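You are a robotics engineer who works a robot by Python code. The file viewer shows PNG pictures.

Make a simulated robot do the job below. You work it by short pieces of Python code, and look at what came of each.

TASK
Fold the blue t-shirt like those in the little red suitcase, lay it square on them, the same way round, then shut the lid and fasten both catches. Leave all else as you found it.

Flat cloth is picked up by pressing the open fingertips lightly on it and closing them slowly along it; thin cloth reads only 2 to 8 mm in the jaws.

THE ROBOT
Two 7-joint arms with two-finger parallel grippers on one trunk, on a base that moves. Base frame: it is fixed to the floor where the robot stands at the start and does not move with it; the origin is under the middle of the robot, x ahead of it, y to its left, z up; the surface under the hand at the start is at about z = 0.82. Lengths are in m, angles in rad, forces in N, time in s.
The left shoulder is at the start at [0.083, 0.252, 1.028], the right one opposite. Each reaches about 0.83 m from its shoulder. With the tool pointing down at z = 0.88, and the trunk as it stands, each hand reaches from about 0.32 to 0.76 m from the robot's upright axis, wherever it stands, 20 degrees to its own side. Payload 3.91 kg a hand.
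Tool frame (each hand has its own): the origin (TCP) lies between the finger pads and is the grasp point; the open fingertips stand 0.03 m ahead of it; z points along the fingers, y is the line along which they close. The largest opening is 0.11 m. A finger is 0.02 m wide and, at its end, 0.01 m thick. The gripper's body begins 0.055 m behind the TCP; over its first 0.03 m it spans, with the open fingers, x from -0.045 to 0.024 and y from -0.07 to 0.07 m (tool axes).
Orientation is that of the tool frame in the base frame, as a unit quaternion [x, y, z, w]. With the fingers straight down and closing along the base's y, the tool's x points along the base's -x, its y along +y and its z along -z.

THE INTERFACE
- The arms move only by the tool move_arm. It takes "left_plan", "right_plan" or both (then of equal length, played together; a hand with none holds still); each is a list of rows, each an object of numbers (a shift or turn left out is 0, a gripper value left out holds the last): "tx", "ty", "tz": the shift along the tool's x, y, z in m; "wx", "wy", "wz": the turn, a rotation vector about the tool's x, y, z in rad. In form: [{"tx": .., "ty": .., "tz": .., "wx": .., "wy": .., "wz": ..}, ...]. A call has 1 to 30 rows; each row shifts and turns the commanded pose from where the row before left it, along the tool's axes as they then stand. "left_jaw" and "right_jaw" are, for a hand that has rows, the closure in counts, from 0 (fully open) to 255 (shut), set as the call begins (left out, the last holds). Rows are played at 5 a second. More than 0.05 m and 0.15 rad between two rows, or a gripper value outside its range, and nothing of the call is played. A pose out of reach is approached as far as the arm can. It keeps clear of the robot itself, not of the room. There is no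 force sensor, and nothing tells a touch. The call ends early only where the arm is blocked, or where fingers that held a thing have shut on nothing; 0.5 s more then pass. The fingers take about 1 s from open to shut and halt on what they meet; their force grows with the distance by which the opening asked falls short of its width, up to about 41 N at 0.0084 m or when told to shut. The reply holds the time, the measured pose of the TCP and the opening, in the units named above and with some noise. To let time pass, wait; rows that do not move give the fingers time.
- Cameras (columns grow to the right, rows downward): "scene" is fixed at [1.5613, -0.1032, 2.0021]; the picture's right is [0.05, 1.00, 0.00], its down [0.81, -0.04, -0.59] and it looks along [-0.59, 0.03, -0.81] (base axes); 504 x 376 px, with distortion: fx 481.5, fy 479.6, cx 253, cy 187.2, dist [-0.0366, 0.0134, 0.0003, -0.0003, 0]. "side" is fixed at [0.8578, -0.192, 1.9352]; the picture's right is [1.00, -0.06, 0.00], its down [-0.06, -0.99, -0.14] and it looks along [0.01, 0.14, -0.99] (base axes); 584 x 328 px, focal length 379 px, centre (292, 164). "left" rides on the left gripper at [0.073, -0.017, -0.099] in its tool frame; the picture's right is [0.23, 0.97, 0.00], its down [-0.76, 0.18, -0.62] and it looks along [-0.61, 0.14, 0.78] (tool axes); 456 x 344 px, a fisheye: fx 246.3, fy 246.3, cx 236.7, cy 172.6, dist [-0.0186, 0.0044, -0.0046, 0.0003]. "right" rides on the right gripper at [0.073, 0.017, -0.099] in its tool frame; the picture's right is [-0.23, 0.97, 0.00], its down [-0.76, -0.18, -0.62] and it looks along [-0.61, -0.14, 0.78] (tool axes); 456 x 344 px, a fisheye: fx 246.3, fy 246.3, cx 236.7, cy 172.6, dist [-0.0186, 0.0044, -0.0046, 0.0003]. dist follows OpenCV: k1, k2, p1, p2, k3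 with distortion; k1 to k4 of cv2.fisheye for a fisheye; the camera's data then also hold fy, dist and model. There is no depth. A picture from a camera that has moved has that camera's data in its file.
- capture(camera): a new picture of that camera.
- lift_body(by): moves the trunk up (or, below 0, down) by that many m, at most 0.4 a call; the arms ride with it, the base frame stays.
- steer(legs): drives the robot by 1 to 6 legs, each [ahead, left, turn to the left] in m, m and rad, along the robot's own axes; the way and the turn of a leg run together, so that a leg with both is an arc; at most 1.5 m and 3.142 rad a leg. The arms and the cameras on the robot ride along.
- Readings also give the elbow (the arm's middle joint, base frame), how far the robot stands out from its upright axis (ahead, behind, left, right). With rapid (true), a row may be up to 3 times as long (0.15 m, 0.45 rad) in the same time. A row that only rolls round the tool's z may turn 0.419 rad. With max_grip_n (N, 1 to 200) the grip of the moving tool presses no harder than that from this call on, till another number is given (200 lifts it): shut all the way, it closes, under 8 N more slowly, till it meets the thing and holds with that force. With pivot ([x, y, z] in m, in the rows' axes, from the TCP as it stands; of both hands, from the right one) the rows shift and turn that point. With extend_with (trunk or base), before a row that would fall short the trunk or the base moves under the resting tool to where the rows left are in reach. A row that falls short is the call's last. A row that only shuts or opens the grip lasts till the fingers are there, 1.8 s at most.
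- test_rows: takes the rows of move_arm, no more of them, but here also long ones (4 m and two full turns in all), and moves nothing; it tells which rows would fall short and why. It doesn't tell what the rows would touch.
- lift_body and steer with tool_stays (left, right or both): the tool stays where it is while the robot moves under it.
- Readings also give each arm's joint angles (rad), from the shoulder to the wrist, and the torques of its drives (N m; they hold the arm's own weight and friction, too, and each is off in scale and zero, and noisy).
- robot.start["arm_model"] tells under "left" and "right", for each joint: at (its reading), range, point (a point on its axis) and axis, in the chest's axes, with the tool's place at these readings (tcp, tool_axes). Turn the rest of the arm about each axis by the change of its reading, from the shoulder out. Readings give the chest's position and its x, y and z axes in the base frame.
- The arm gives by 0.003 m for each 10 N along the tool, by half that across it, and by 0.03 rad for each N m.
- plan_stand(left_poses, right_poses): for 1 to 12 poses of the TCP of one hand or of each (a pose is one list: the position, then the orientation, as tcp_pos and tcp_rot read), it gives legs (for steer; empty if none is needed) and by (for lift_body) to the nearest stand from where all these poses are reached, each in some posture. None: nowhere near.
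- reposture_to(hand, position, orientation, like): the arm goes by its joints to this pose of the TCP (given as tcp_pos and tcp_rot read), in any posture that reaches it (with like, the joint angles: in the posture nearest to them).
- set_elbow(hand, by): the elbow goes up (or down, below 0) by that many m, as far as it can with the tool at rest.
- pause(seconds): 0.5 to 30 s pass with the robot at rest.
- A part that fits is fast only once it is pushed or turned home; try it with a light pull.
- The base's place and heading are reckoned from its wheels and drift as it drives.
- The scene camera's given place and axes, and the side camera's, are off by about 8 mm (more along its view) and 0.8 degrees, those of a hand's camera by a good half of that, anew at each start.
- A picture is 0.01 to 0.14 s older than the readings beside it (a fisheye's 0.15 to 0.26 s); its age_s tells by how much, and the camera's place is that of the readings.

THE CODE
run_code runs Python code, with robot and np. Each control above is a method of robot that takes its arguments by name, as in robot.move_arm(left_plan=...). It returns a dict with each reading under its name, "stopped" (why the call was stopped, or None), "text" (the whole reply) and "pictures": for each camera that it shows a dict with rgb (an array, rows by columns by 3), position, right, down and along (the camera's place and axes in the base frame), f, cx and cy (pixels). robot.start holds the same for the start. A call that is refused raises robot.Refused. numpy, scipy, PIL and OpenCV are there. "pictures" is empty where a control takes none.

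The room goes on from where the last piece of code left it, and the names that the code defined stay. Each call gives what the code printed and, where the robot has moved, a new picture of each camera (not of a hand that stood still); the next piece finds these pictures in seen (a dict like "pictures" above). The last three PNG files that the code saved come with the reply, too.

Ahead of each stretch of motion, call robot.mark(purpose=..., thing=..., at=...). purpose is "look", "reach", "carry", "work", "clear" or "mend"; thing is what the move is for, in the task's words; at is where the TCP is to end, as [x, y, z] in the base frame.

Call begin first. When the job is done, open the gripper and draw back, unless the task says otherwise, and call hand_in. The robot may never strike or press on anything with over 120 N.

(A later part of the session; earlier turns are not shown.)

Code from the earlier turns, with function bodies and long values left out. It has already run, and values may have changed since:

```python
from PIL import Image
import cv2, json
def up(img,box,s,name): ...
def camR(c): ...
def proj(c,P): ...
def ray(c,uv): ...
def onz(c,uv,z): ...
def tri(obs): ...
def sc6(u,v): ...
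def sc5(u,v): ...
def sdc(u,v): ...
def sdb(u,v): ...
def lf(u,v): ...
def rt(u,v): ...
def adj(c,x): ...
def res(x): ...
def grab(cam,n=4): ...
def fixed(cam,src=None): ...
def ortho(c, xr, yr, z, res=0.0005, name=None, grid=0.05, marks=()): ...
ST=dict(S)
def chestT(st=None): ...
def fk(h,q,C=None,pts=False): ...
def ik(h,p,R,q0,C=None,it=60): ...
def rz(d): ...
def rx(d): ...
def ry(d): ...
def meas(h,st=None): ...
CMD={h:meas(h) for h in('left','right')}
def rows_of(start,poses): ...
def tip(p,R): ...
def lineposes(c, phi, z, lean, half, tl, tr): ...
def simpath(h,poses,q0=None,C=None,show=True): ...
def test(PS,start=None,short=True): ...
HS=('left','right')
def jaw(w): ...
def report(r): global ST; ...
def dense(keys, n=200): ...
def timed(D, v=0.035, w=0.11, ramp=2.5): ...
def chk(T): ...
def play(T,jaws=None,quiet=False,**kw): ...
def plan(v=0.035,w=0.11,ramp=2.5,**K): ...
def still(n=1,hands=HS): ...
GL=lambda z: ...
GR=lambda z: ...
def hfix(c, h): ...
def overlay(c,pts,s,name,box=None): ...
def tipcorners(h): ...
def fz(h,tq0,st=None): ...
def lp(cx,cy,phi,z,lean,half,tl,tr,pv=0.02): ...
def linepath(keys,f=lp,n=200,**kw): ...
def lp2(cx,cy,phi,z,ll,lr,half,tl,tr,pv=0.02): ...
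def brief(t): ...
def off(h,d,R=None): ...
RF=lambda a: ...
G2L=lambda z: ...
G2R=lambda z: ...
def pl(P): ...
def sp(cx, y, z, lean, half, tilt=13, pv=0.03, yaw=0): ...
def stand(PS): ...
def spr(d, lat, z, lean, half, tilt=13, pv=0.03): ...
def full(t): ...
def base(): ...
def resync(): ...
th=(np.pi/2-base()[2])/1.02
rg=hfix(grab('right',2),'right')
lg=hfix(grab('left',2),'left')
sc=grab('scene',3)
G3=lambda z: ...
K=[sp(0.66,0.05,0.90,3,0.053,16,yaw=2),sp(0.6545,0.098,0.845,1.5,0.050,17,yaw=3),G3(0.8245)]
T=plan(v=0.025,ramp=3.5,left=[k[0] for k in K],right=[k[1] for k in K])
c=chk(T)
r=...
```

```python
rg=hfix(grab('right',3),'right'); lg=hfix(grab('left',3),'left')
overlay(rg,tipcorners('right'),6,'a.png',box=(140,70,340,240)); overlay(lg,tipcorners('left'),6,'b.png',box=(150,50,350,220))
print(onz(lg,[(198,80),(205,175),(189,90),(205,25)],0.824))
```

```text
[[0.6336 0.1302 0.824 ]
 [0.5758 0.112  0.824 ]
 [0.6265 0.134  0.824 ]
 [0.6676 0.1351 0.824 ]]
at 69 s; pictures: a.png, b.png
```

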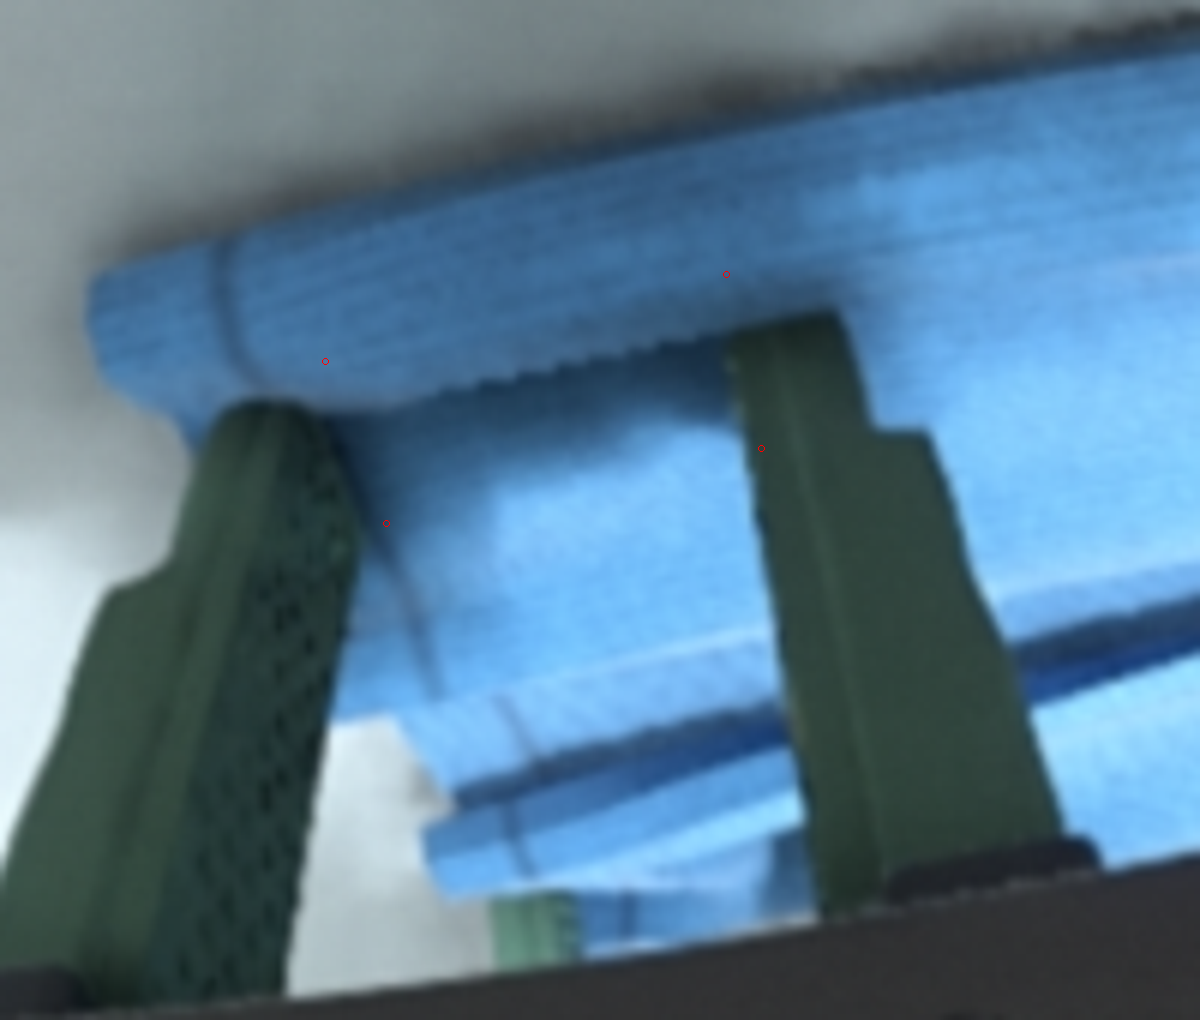

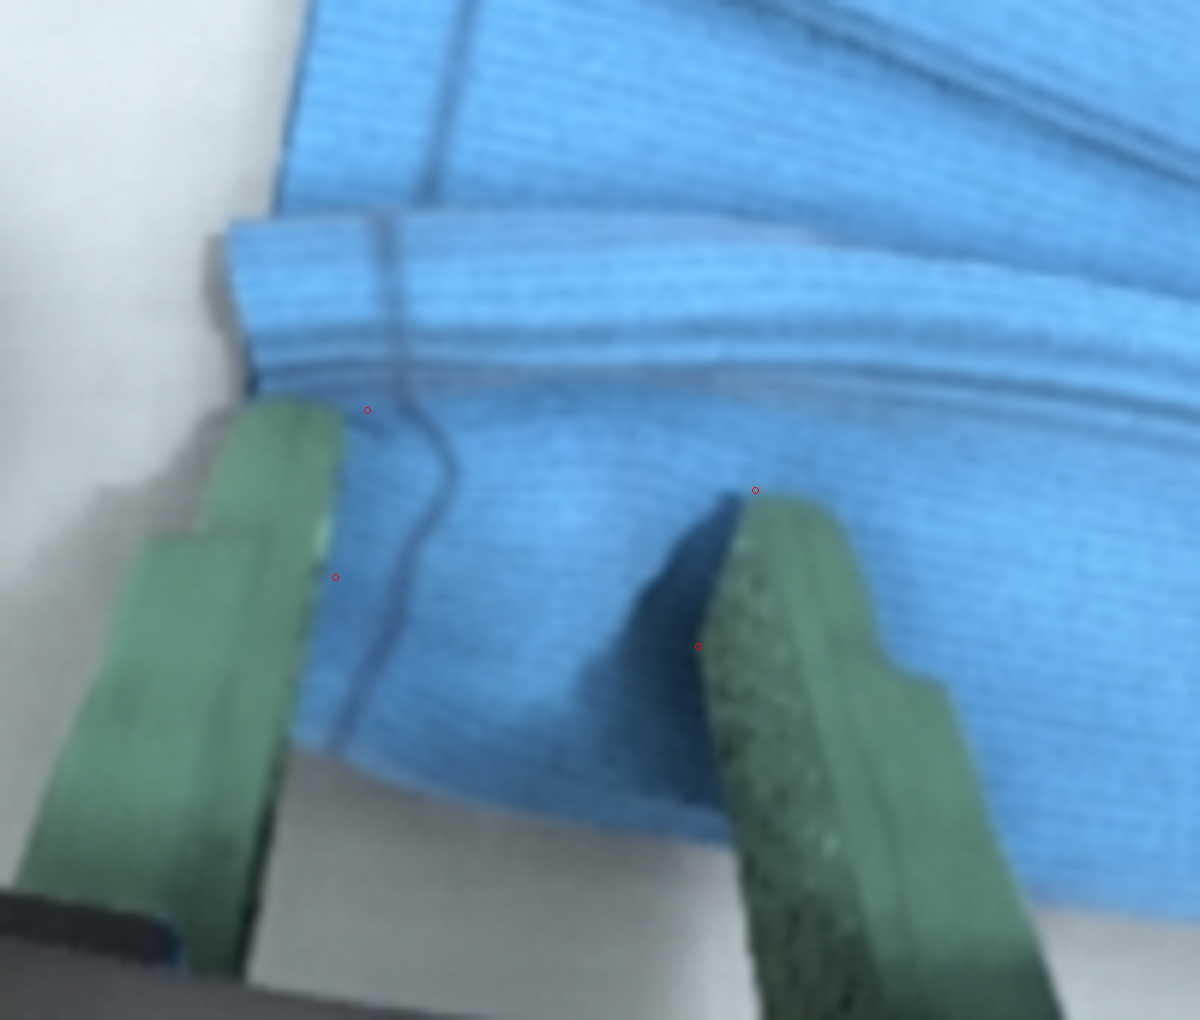

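```python
P=G3(0.8222)
r=play({'left':[P[0]],'right':[P[1]]})
r=play(still(4),{'left':255,'right':255},max_grip_n=7.5)
rg=hfix(grab('right',2),'right'); lg=hfix(grab('left',2),'left'); sd=grab('side',3)
Image.fromarray(np.hstack([cv2.resize(g['rgb'][20:260,100:400],None,fx=3,fy=3,interpolation=cv2.INTER_CUBIC) for g in(rg,lg)])).save('a.png')
ortho(sd,(0.45,0.85),(-0.4,0.2),0.825,0.0005,'b.png')
```

```text
left tip [0.6053 0.0964 0.8238] err [ 0.0006 -0.0001  0.0015] [ 0.005 -0.005 -0.001] open 0.0398 tq [15.52, 1.31, 5.48, -0.47, 0.15, -0.15, -0.09]
right tip [0.7048 0.1013 0.8239] err [ 0.0003 -0.0004  0.0017] [ 0.002 -0.002 -0.   ] open 0.0398 tq [18.69, -1.31, 3.06, 1.45, -0.11, 0.02, -0.06]
t 69.7 chest [0.6706, -0.5304, 0.9829]
left tip [0.6053 0.0958 0.8235] err [ 0.0006 -0.0006  0.0012] [ 0.002 -0.005  0.001] open 0.0036 tq [15.84, 1.24, 5.35, -1.16, 0.08, -0.07, -0.13]
right tip [0.7048 0.1011 0.824 ] err [ 0.0004 -0.0006  0.0018] [0.002 0.002 0.002] open 0.005 tq [18.64, -1.85, 2.89, 1.37, 0.0, 0.1, -0.07]
t 73.6 chest [0.6705, -0.5305, 0.9829]
at 75 s; pictures: scene, right, left, side, a.png, b.png
```

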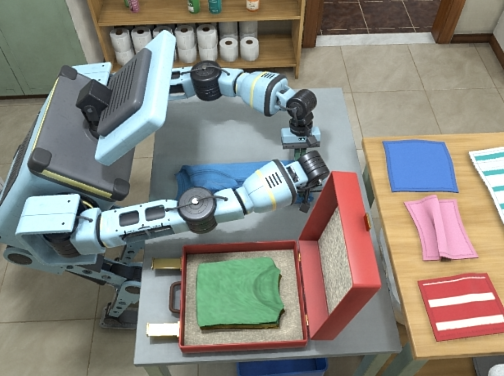

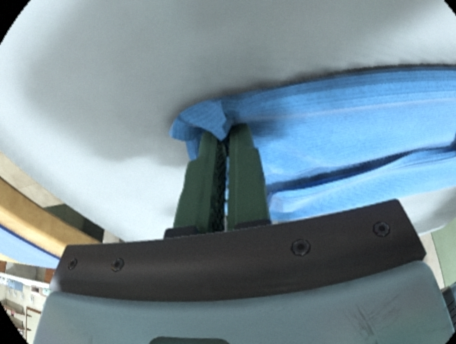

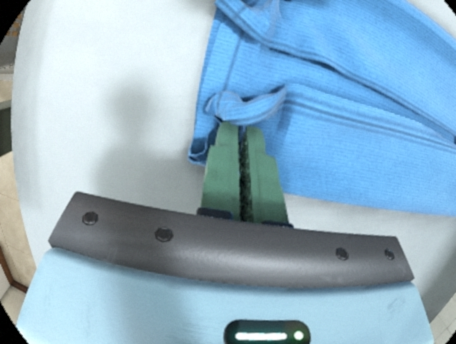

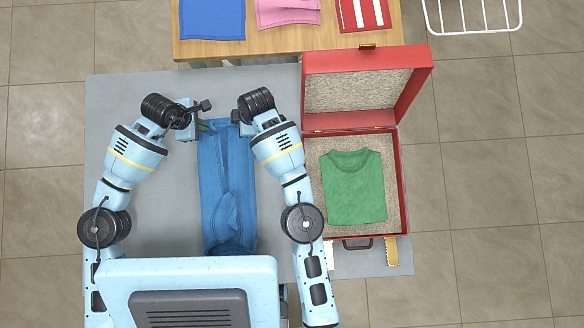

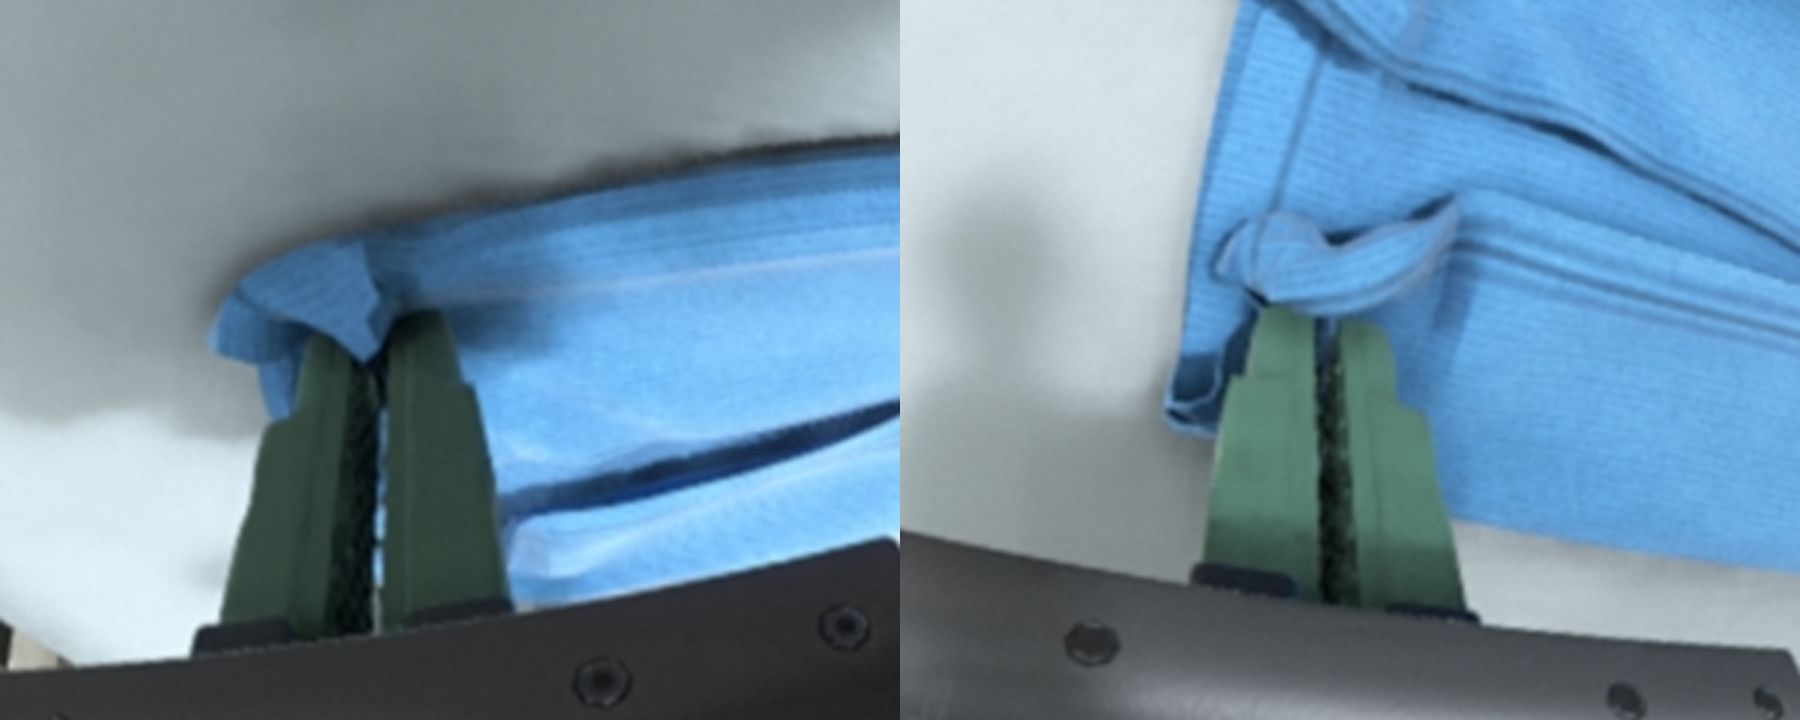

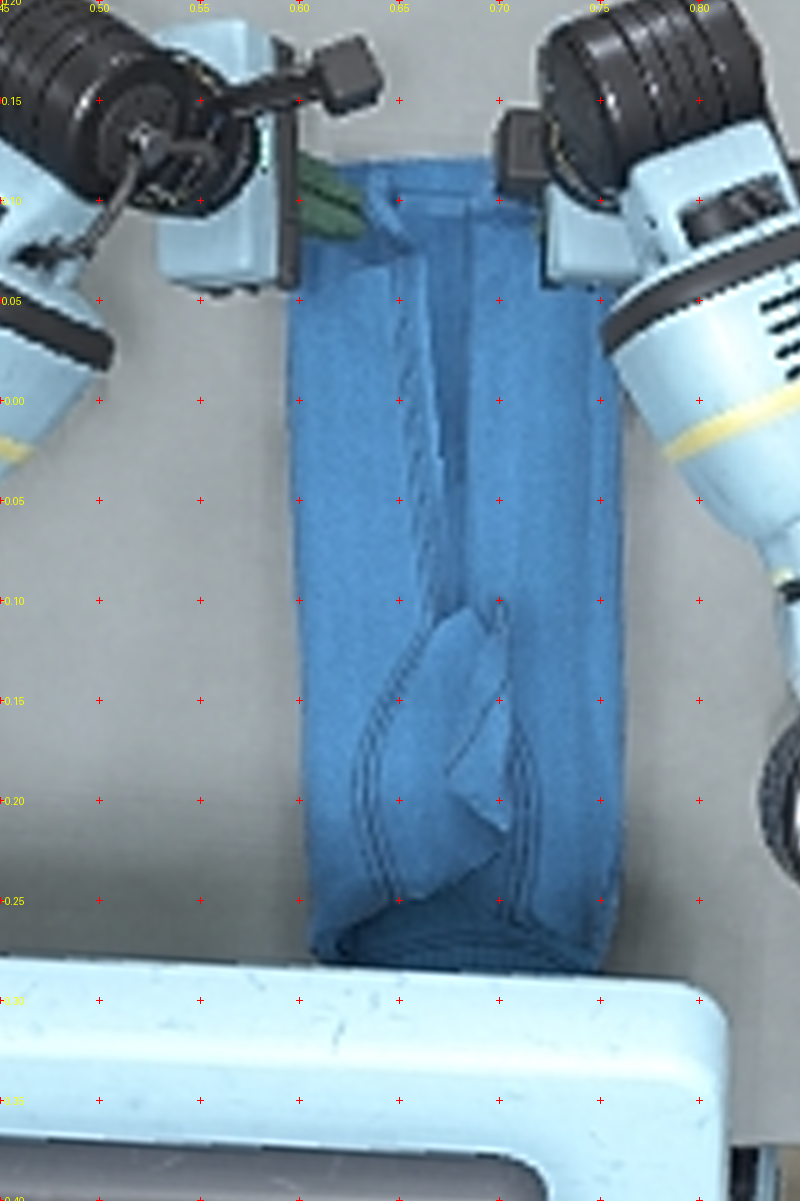

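```python
rg=hfix(grab('right',4),'right'); lg=hfix(grab('left',4),'left'); sc=grab('scene',4)
overlay(rg,[],5,'a.png',box=(150,50,420,240)); overlay(lg,[],5,'b.png',box=(170,0,420,220))
ortho(sc,(0.45,0.85),(-0.4,0.2),0.825,0.0005,'c.png')
```

```text
at 76 s; pictures: a.png, b.png, c.png
```

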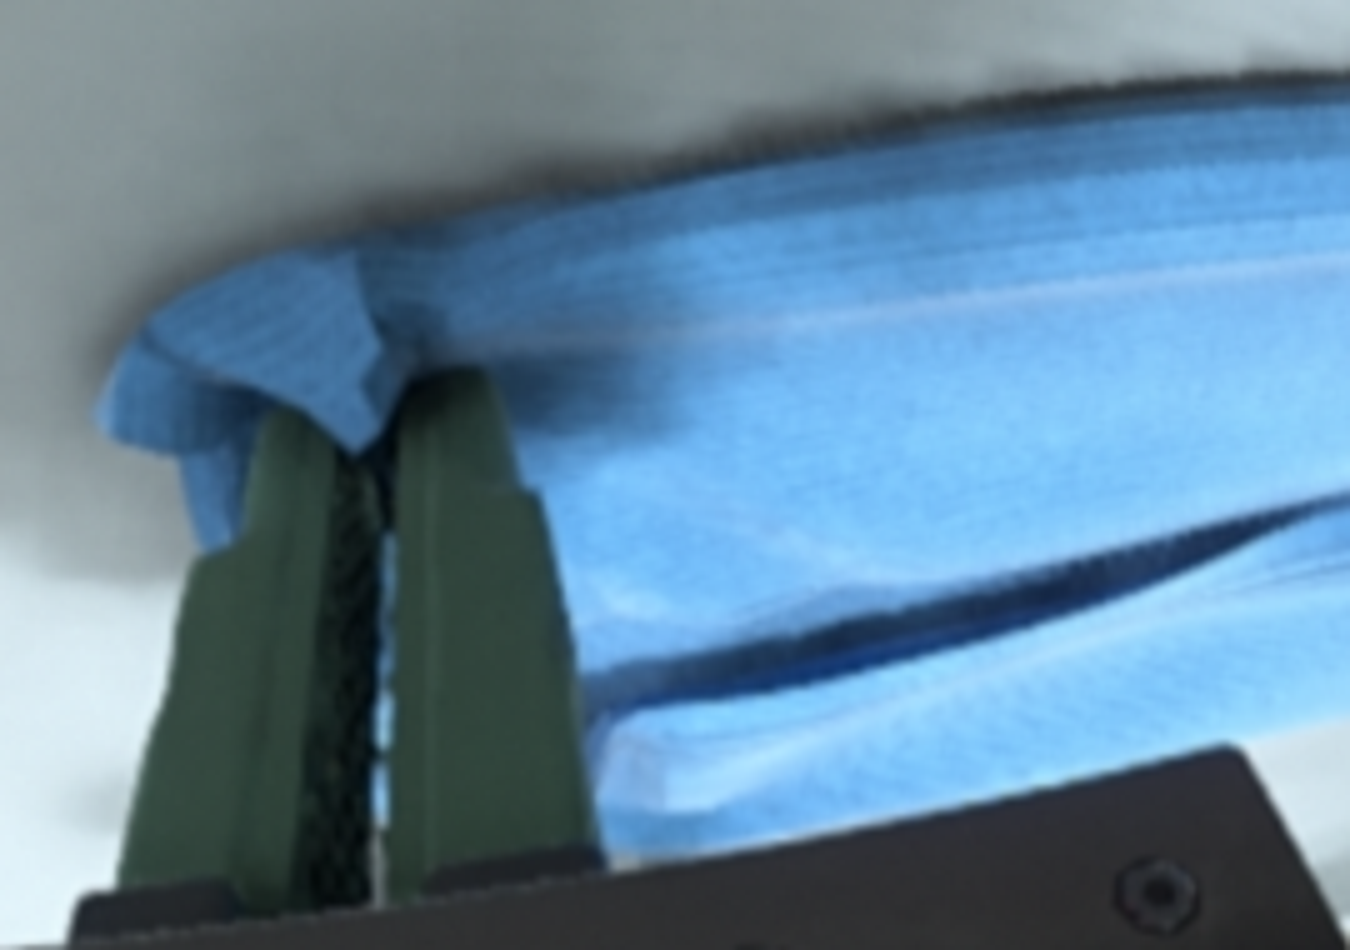

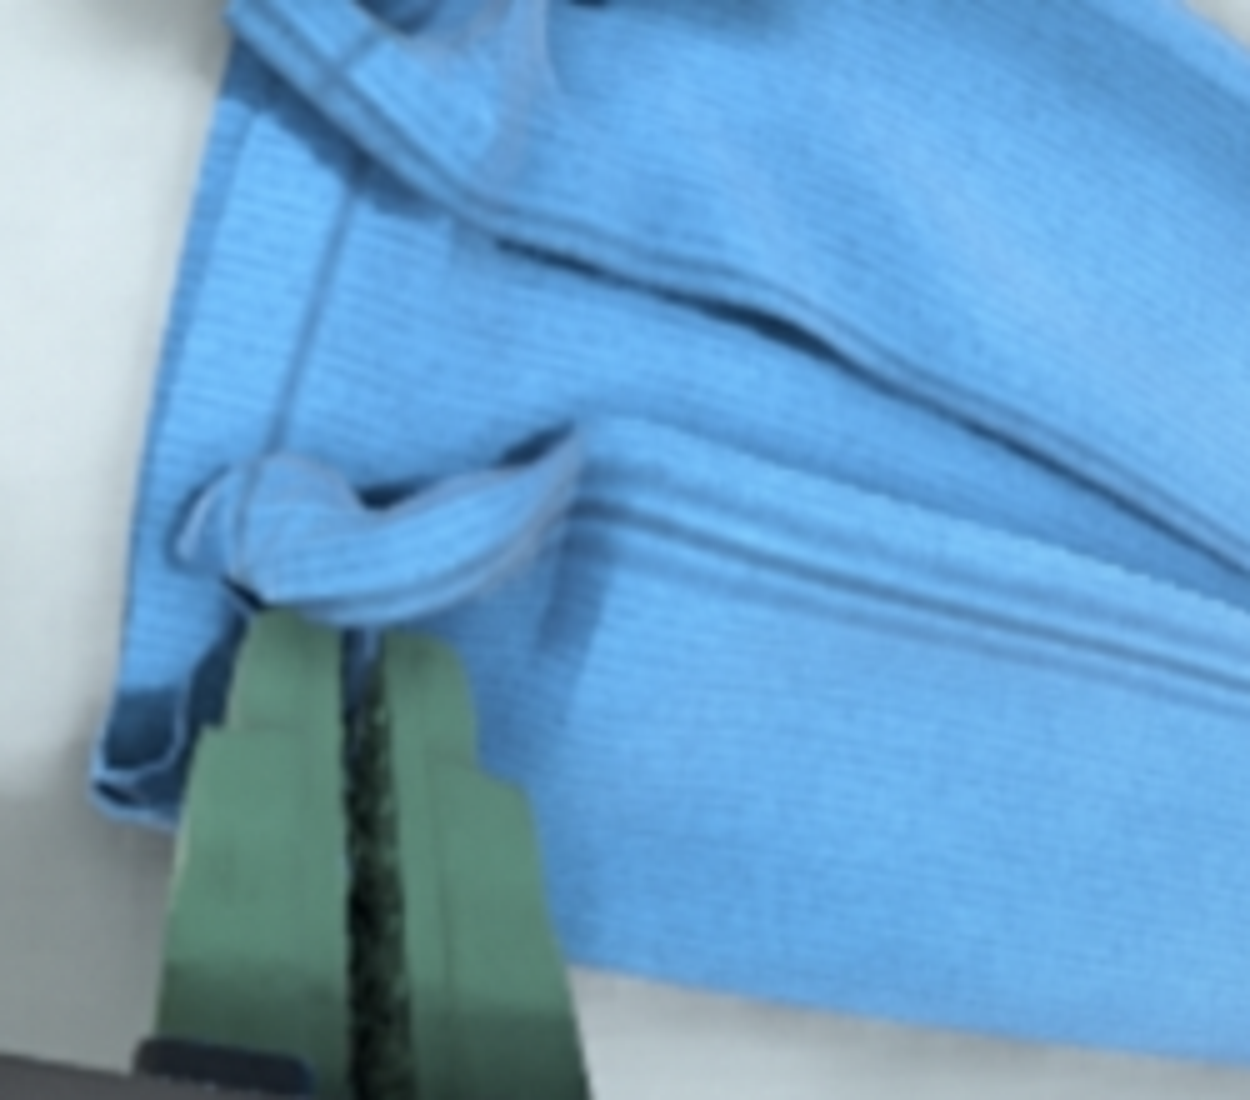

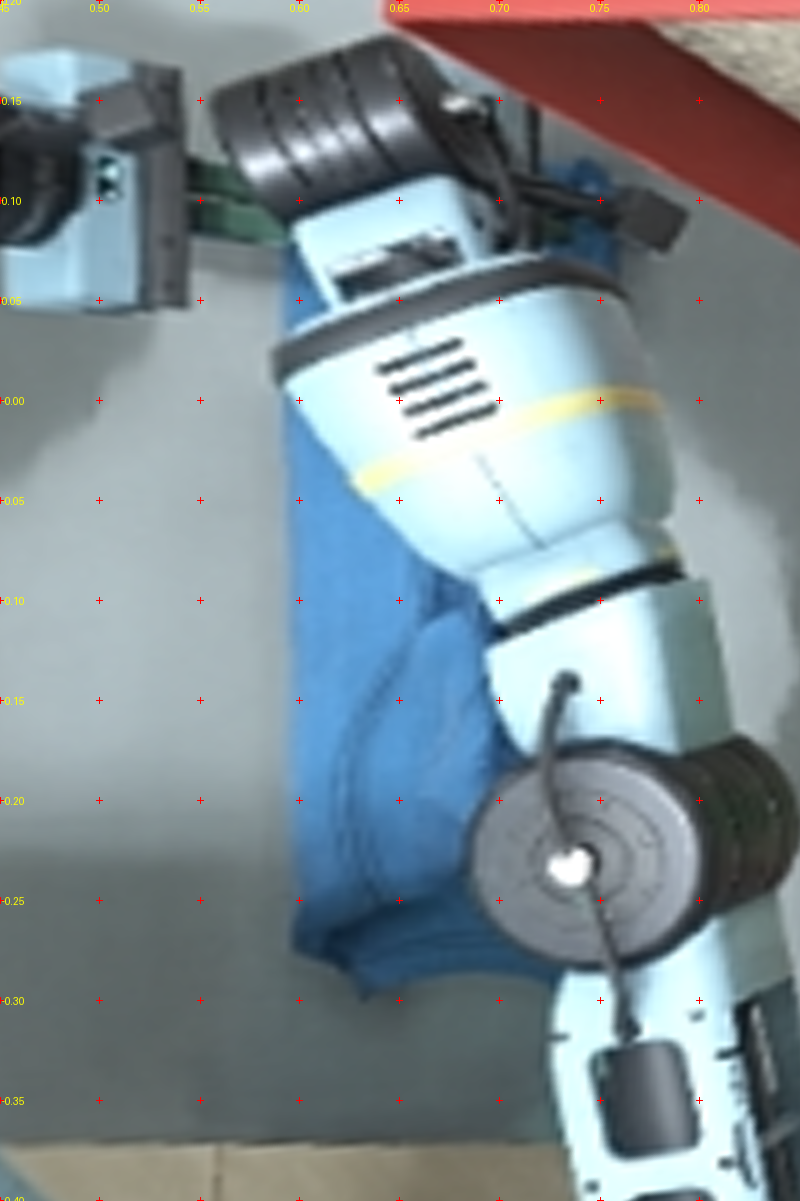

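```python
robot.mark(purpose='work',thing='blue t-shirt',at=[0.675,-0.24,0.875])
h0=(0.6545,0.099,0.8222,0,0.050,17,0.03,3)
h1=(0.656,0.065,0.895,10,0.053,17,0.03,3)
T=linepath([h0,(0.655,0.09,0.855,4,0.051,17,0.03,3),h1],f=sp,v=0.018,ramp=2)
c=chk(T); print(len(T['left']),c[:400])
if 'every row' in c:
    r=play(T,{'left':255,'right':255},max_grip_n=30)
    rg=hfix(grab('right',2),'right'); lg=hfix(grab('left',2),'left'); sd=grab('side',3)
    overlay(rg,[],3,'a.png'); overlay(lg,[],3,'b.png'); up(sd['rgb'],(160,80,300,270),6,'c.png')
```

```text
7 every row is in reach
left tip [0.6037 0.062  0.8952] err [ 0.0005 -0.0002  0.0001] [-0.    -0.004  0.002] open 0.0032 tq [15.49, 1.26, 8.76, -2.07, -0.01, -0.49, -0.07]
right tip [0.7099 0.0682 0.8954] err [0.001  0.0005 0.0004] [-0.005  0.001  0.001] open 0.0044 tq [19.68, -2.32, 7.09, -0.09, 0.04, 0.24, -0.14]
t 78.0 chest [0.6707, -0.5304, 0.9847]
at 78 s; pictures: scene, right, left, side, a.png, b.png, c.png
```

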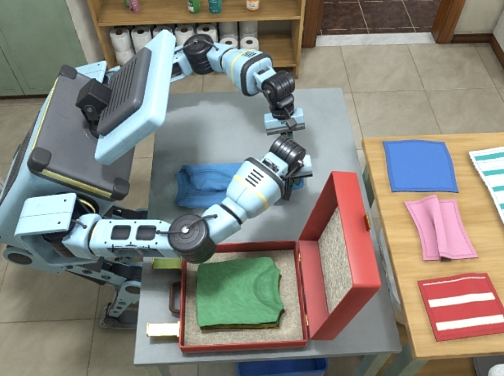

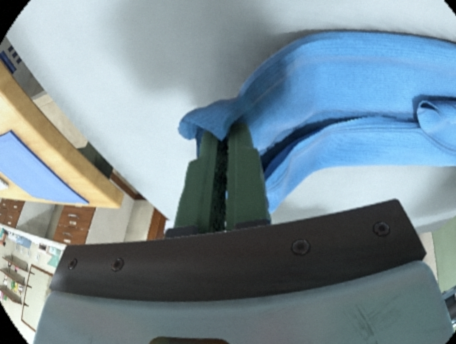

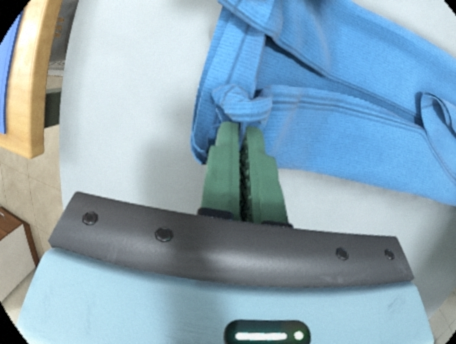

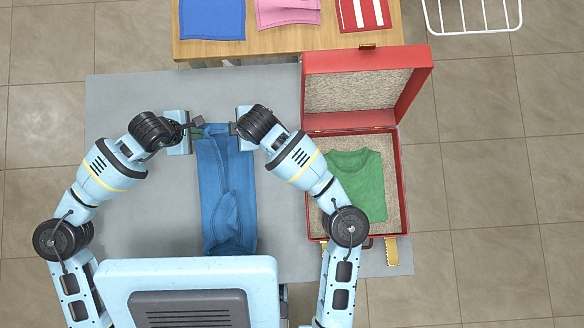

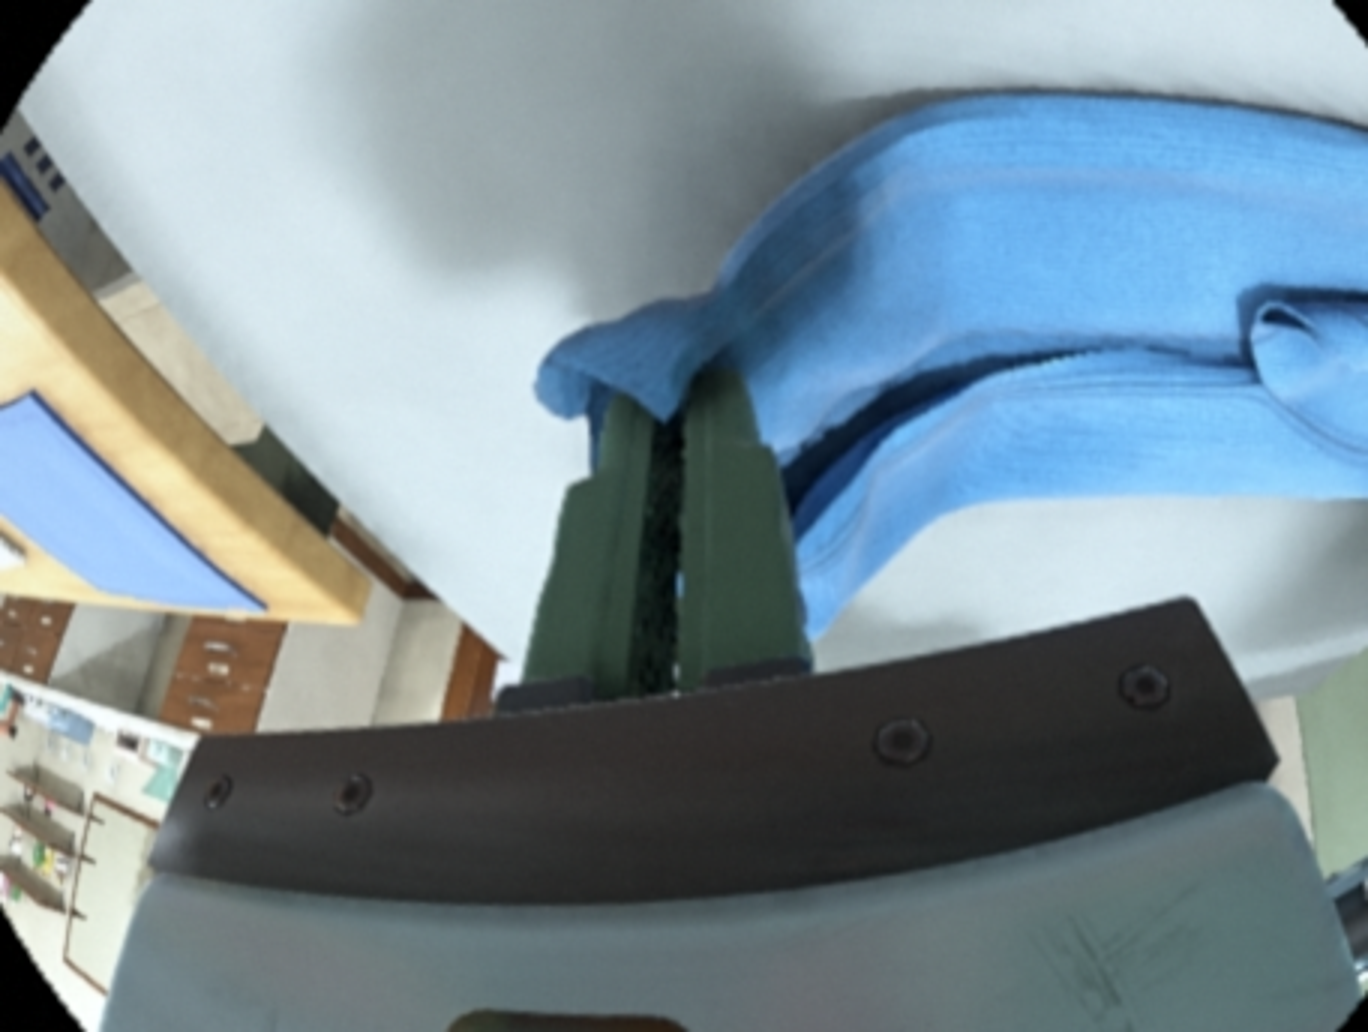

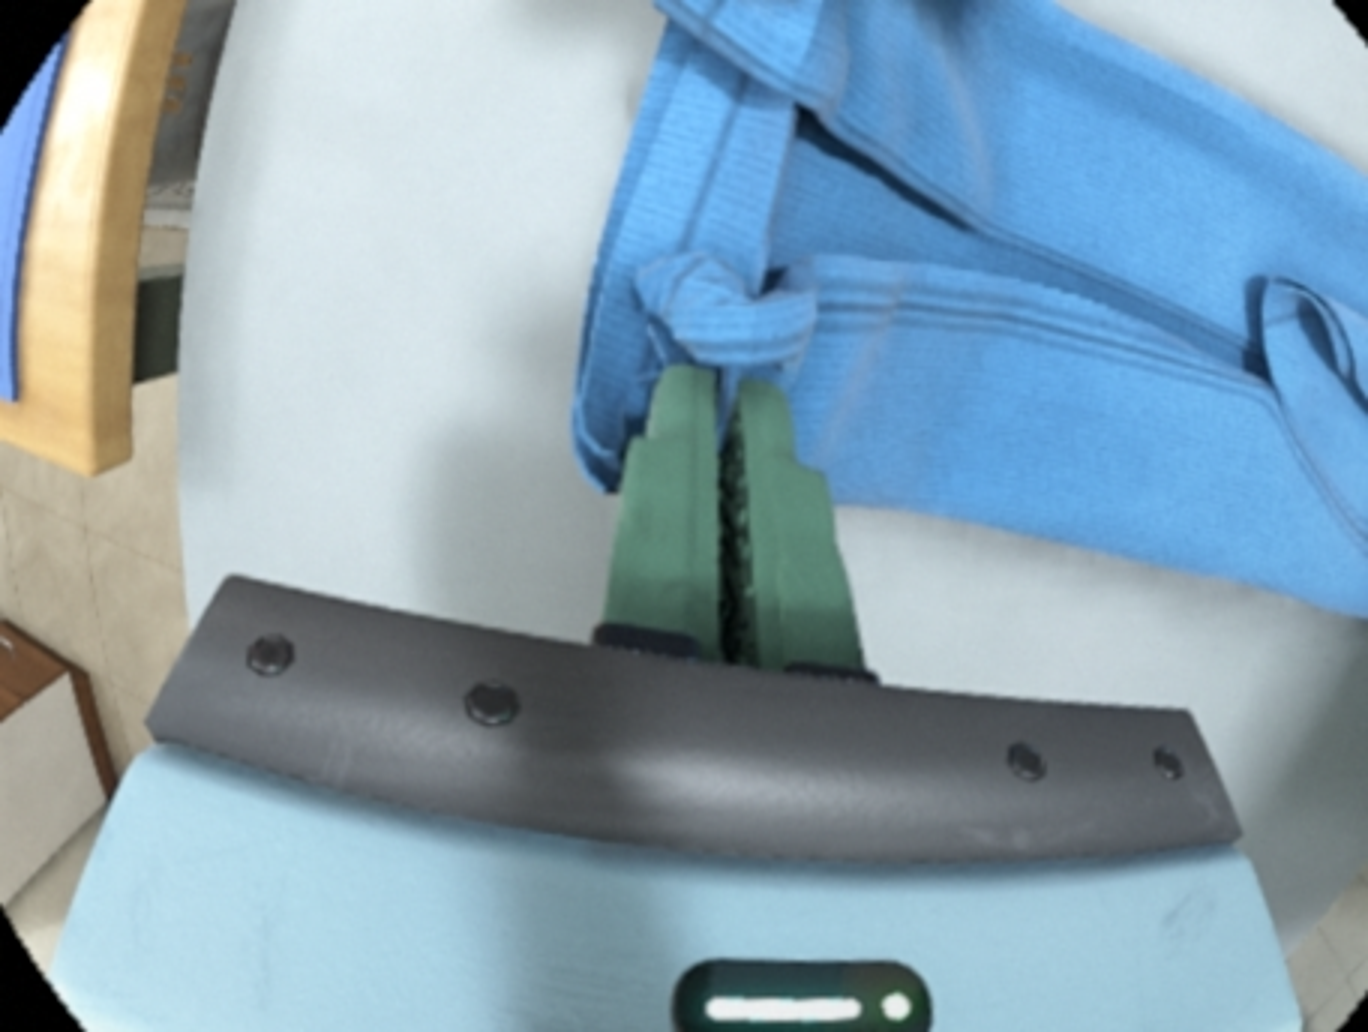

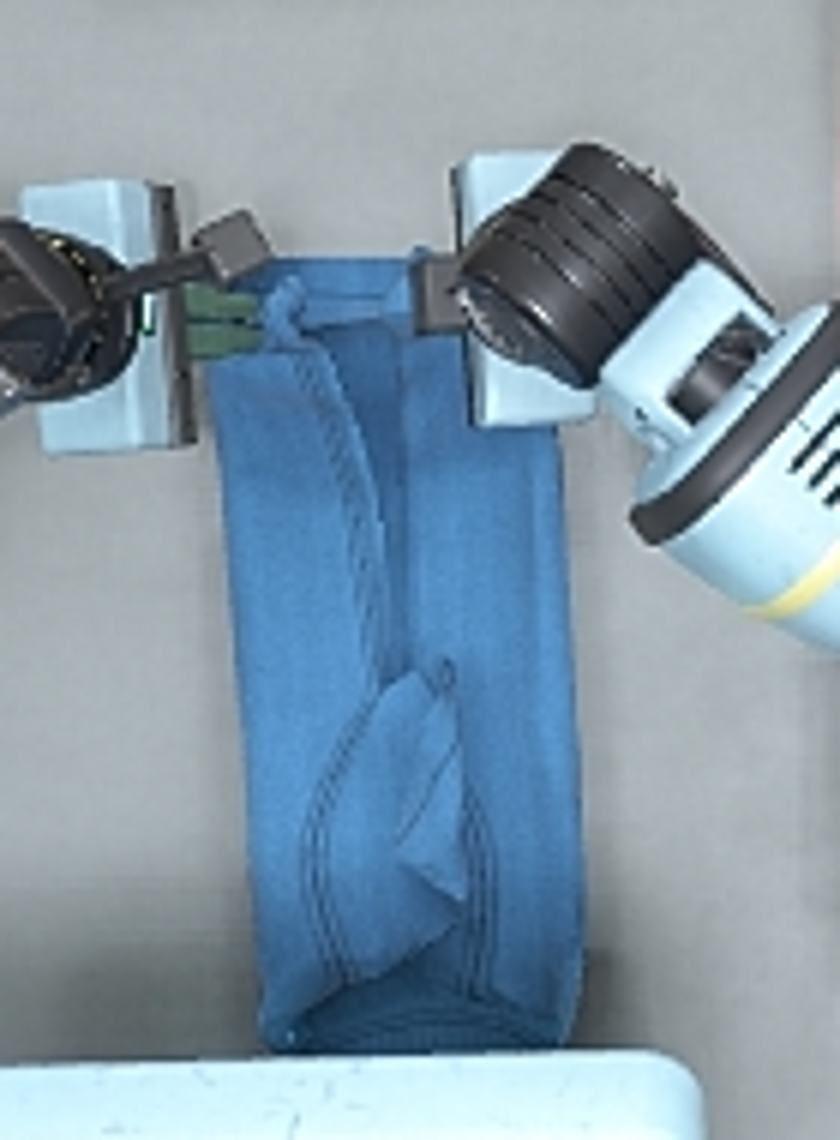

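```python
for le in(28,24,20,15):
    h3=(0.671,-0.210,0.855,le,0.053,15,0.03,3)
    T=linepath([h1,(0.660,0.0,0.945,22,0.053,17,0.03,3),(0.664,-0.085,0.955,30,0.053,16,0.03,3),(0.669,-0.17,0.912,le+2,0.053,15,0.03,3),h3],f=sp,v=0.02,ramp=2.5)
    c=chk(T); print(le,len(T['left']),c[:200])
    if 'every row' in c:
        r=play(T); break
rg=hfix(grab('right',2),'right'); lg=hfix(grab('left',2),'left'); sd=grab('side',3)
overlay(rg,[],3,'a.png'); overlay(lg,[],3,'b.png'); ortho(sd,(0.45,0.85),(-0.4,0.1),0.835,0.0005,'c.png')
```

```text
28 20 every row is in reach
left tip [ 0.6183 -0.2128  0.8552] err [ 0.0002 -0.0001  0.0001] [ 0.004 -0.001 -0.001] open 0.0032 tq [9.24, 0.67, 6.94, -3.04, -0.36, -0.1, -0.07]
right tip [ 0.7249 -0.2075  0.8548] err [ 0.001  -0.0003 -0.0002] [0.001 0.002 0.001] open 0.0042 tq [11.24, -2.3, 6.14, -1.66, -0.54, 0.17, -0.09]
t 82.3 chest [0.6705, -0.5295, 0.9808]
at 83 s; pictures: scene, right, left, side, a.png, b.png, c.png
```

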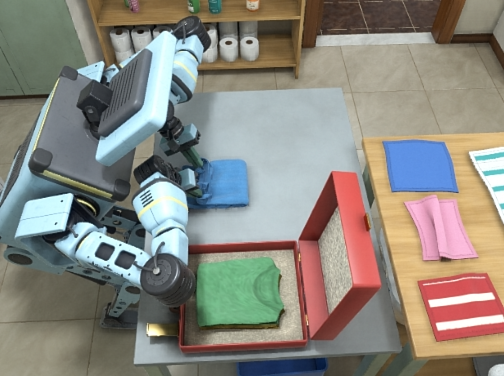

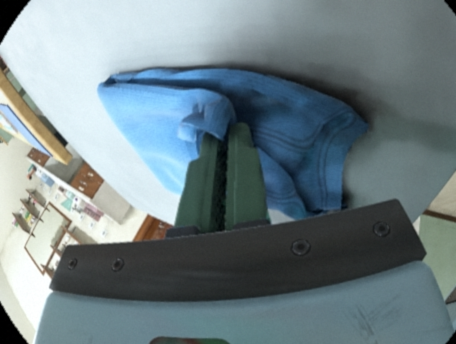

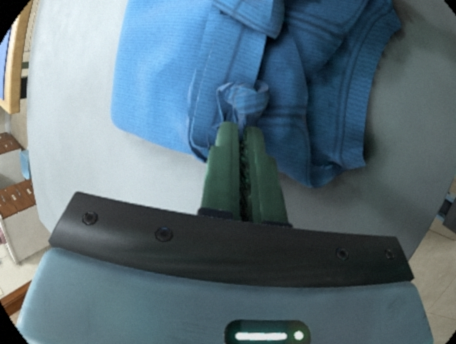

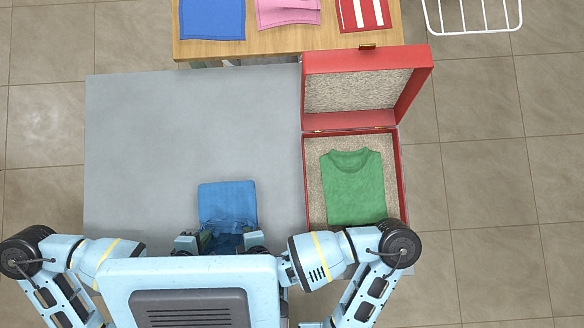

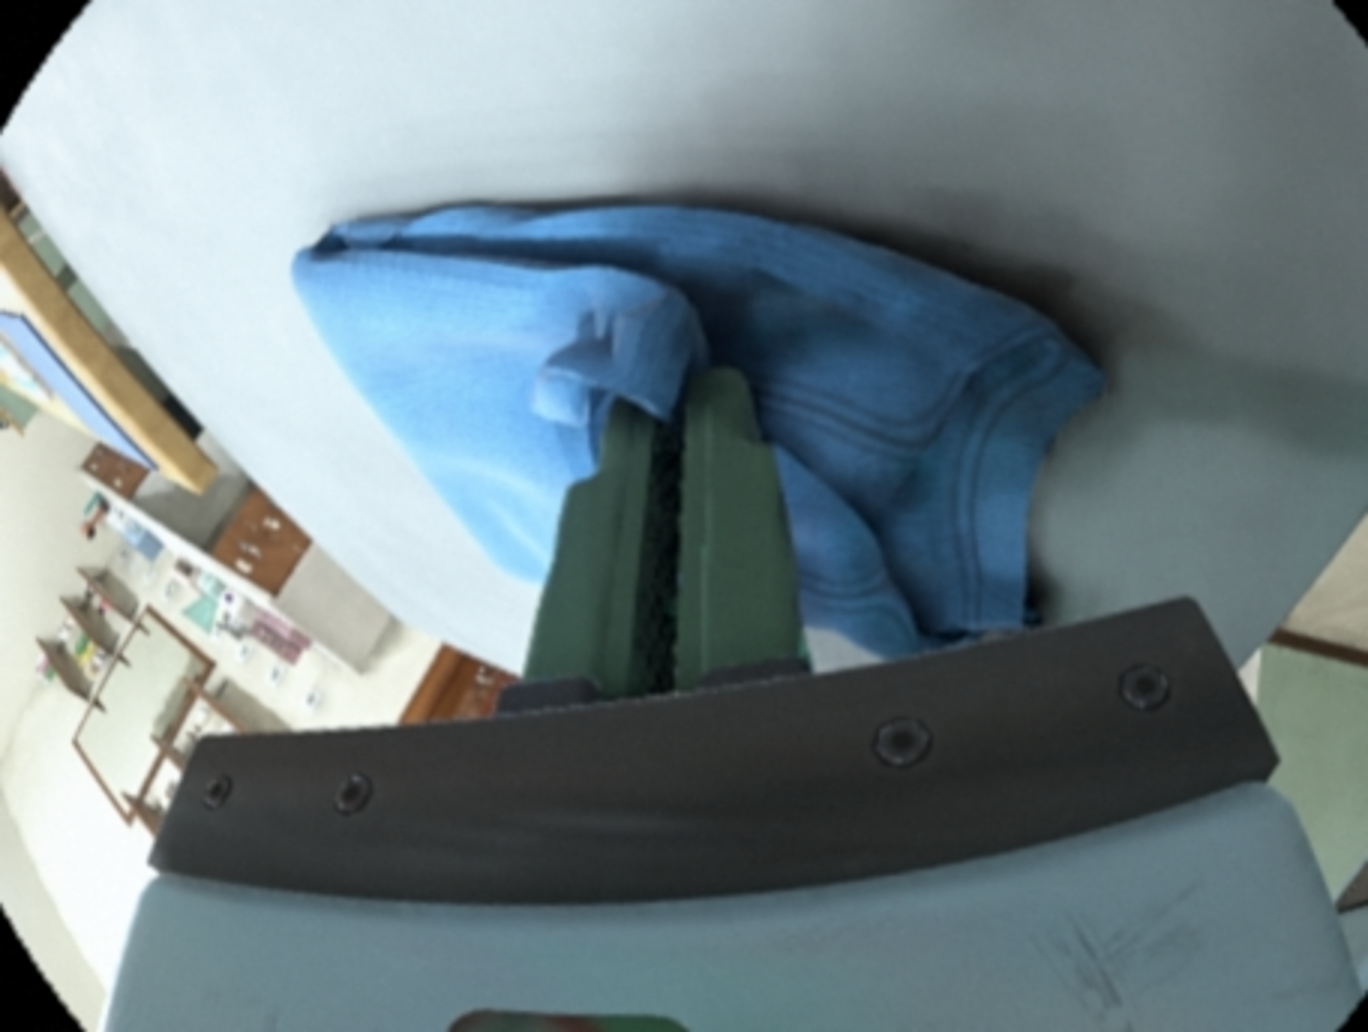

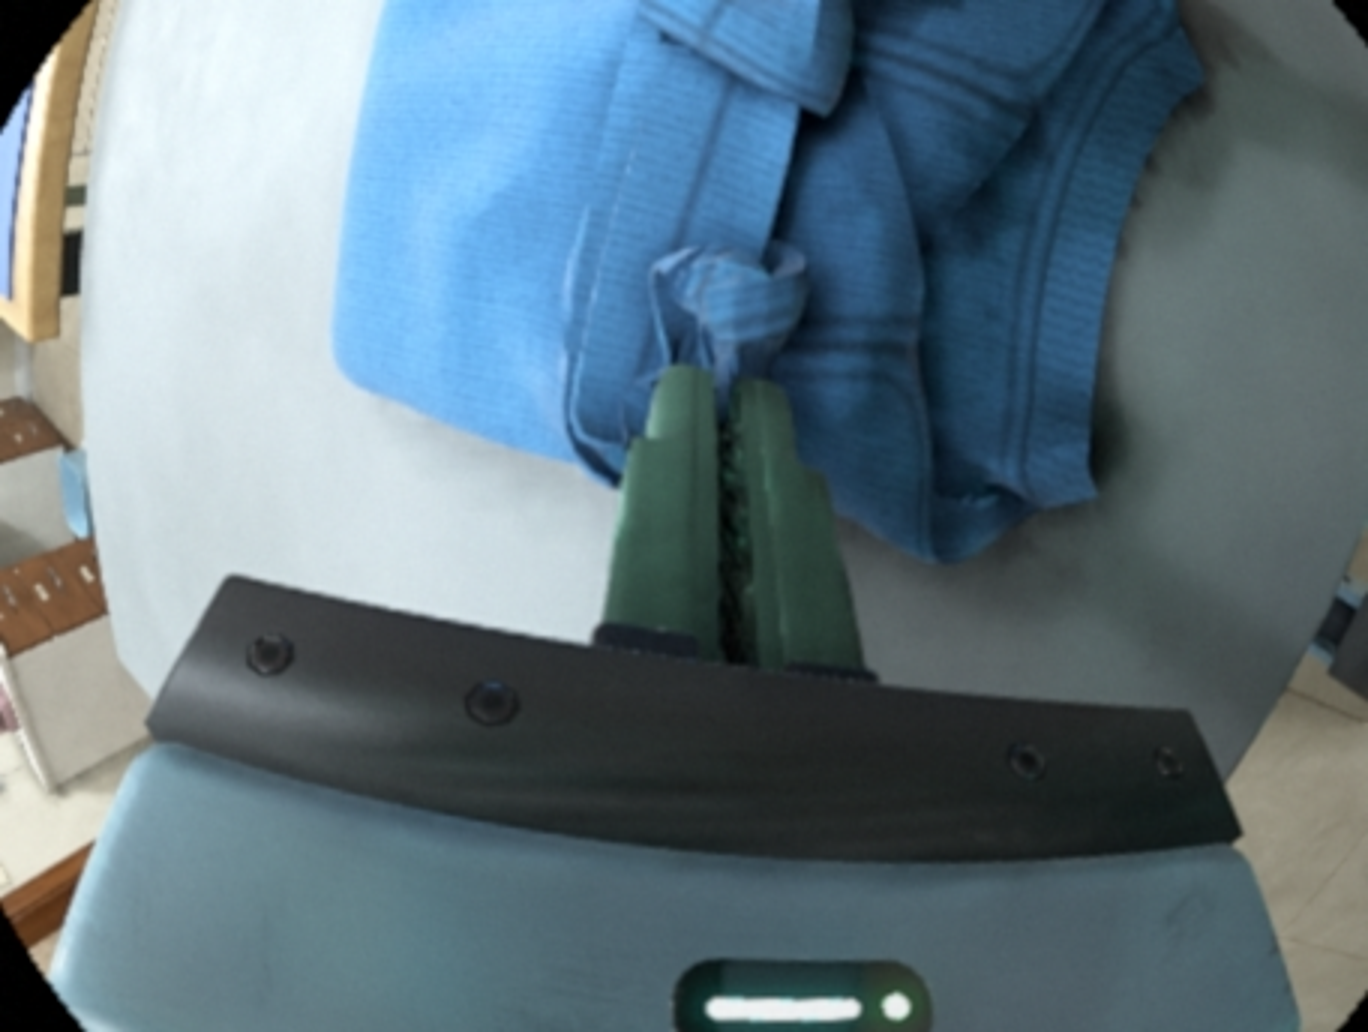

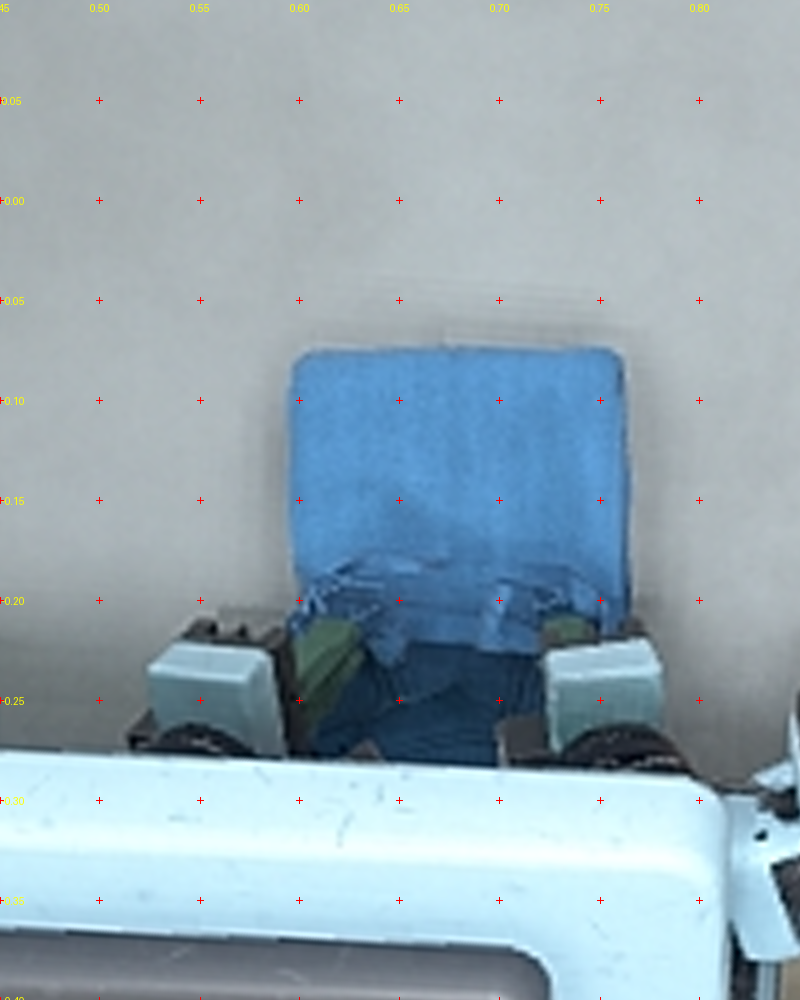

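```python
print(tri([(lg,(1097/3,497/3)),(rg,(1040/3,618/3))]),tri([(lg,(1203/3,85/3)),(rg,(1105/3,383/3))]))
print(onz(lg,[(1097/3,497/3),(1203/3,85/3)],0.822),onz(rg,[(1105/3,383/3)],0.822))
print(onz(lg,[(335/3,345/3),(350/3,180/3),(380/3,20/3)],0.833),onz(rg,[(293/3,262/3),(400/3,450/3)],0.833))
ortho(lg,(0.5,0.85),(-0.35,0.0),0.83,0.0004,'a.png')
```

```text
(array([ 0.6269, -0.2917,  0.8258]), [array([-1.9, -1.1]), array([1.4, 0.8])]) (array([ 0.7253, -0.2858,  0.8246]), [array([-1.1, -0.6]), array([1.3, 0.5])])
[[ 0.626  -0.2939  0.822 ]
 [ 0.7263 -0.287   0.822 ]] [[ 0.7231 -0.2853  0.822 ]]
[[ 0.5879 -0.061   0.833 ]
 [ 0.6449 -0.0553  0.833 ]
 [ 0.7015 -0.0508  0.833 ]] [[ 0.737  -0.0517  0.833 ]
 [ 0.6334 -0.037   0.833 ]]
at 83 s; pictures: a.png
```

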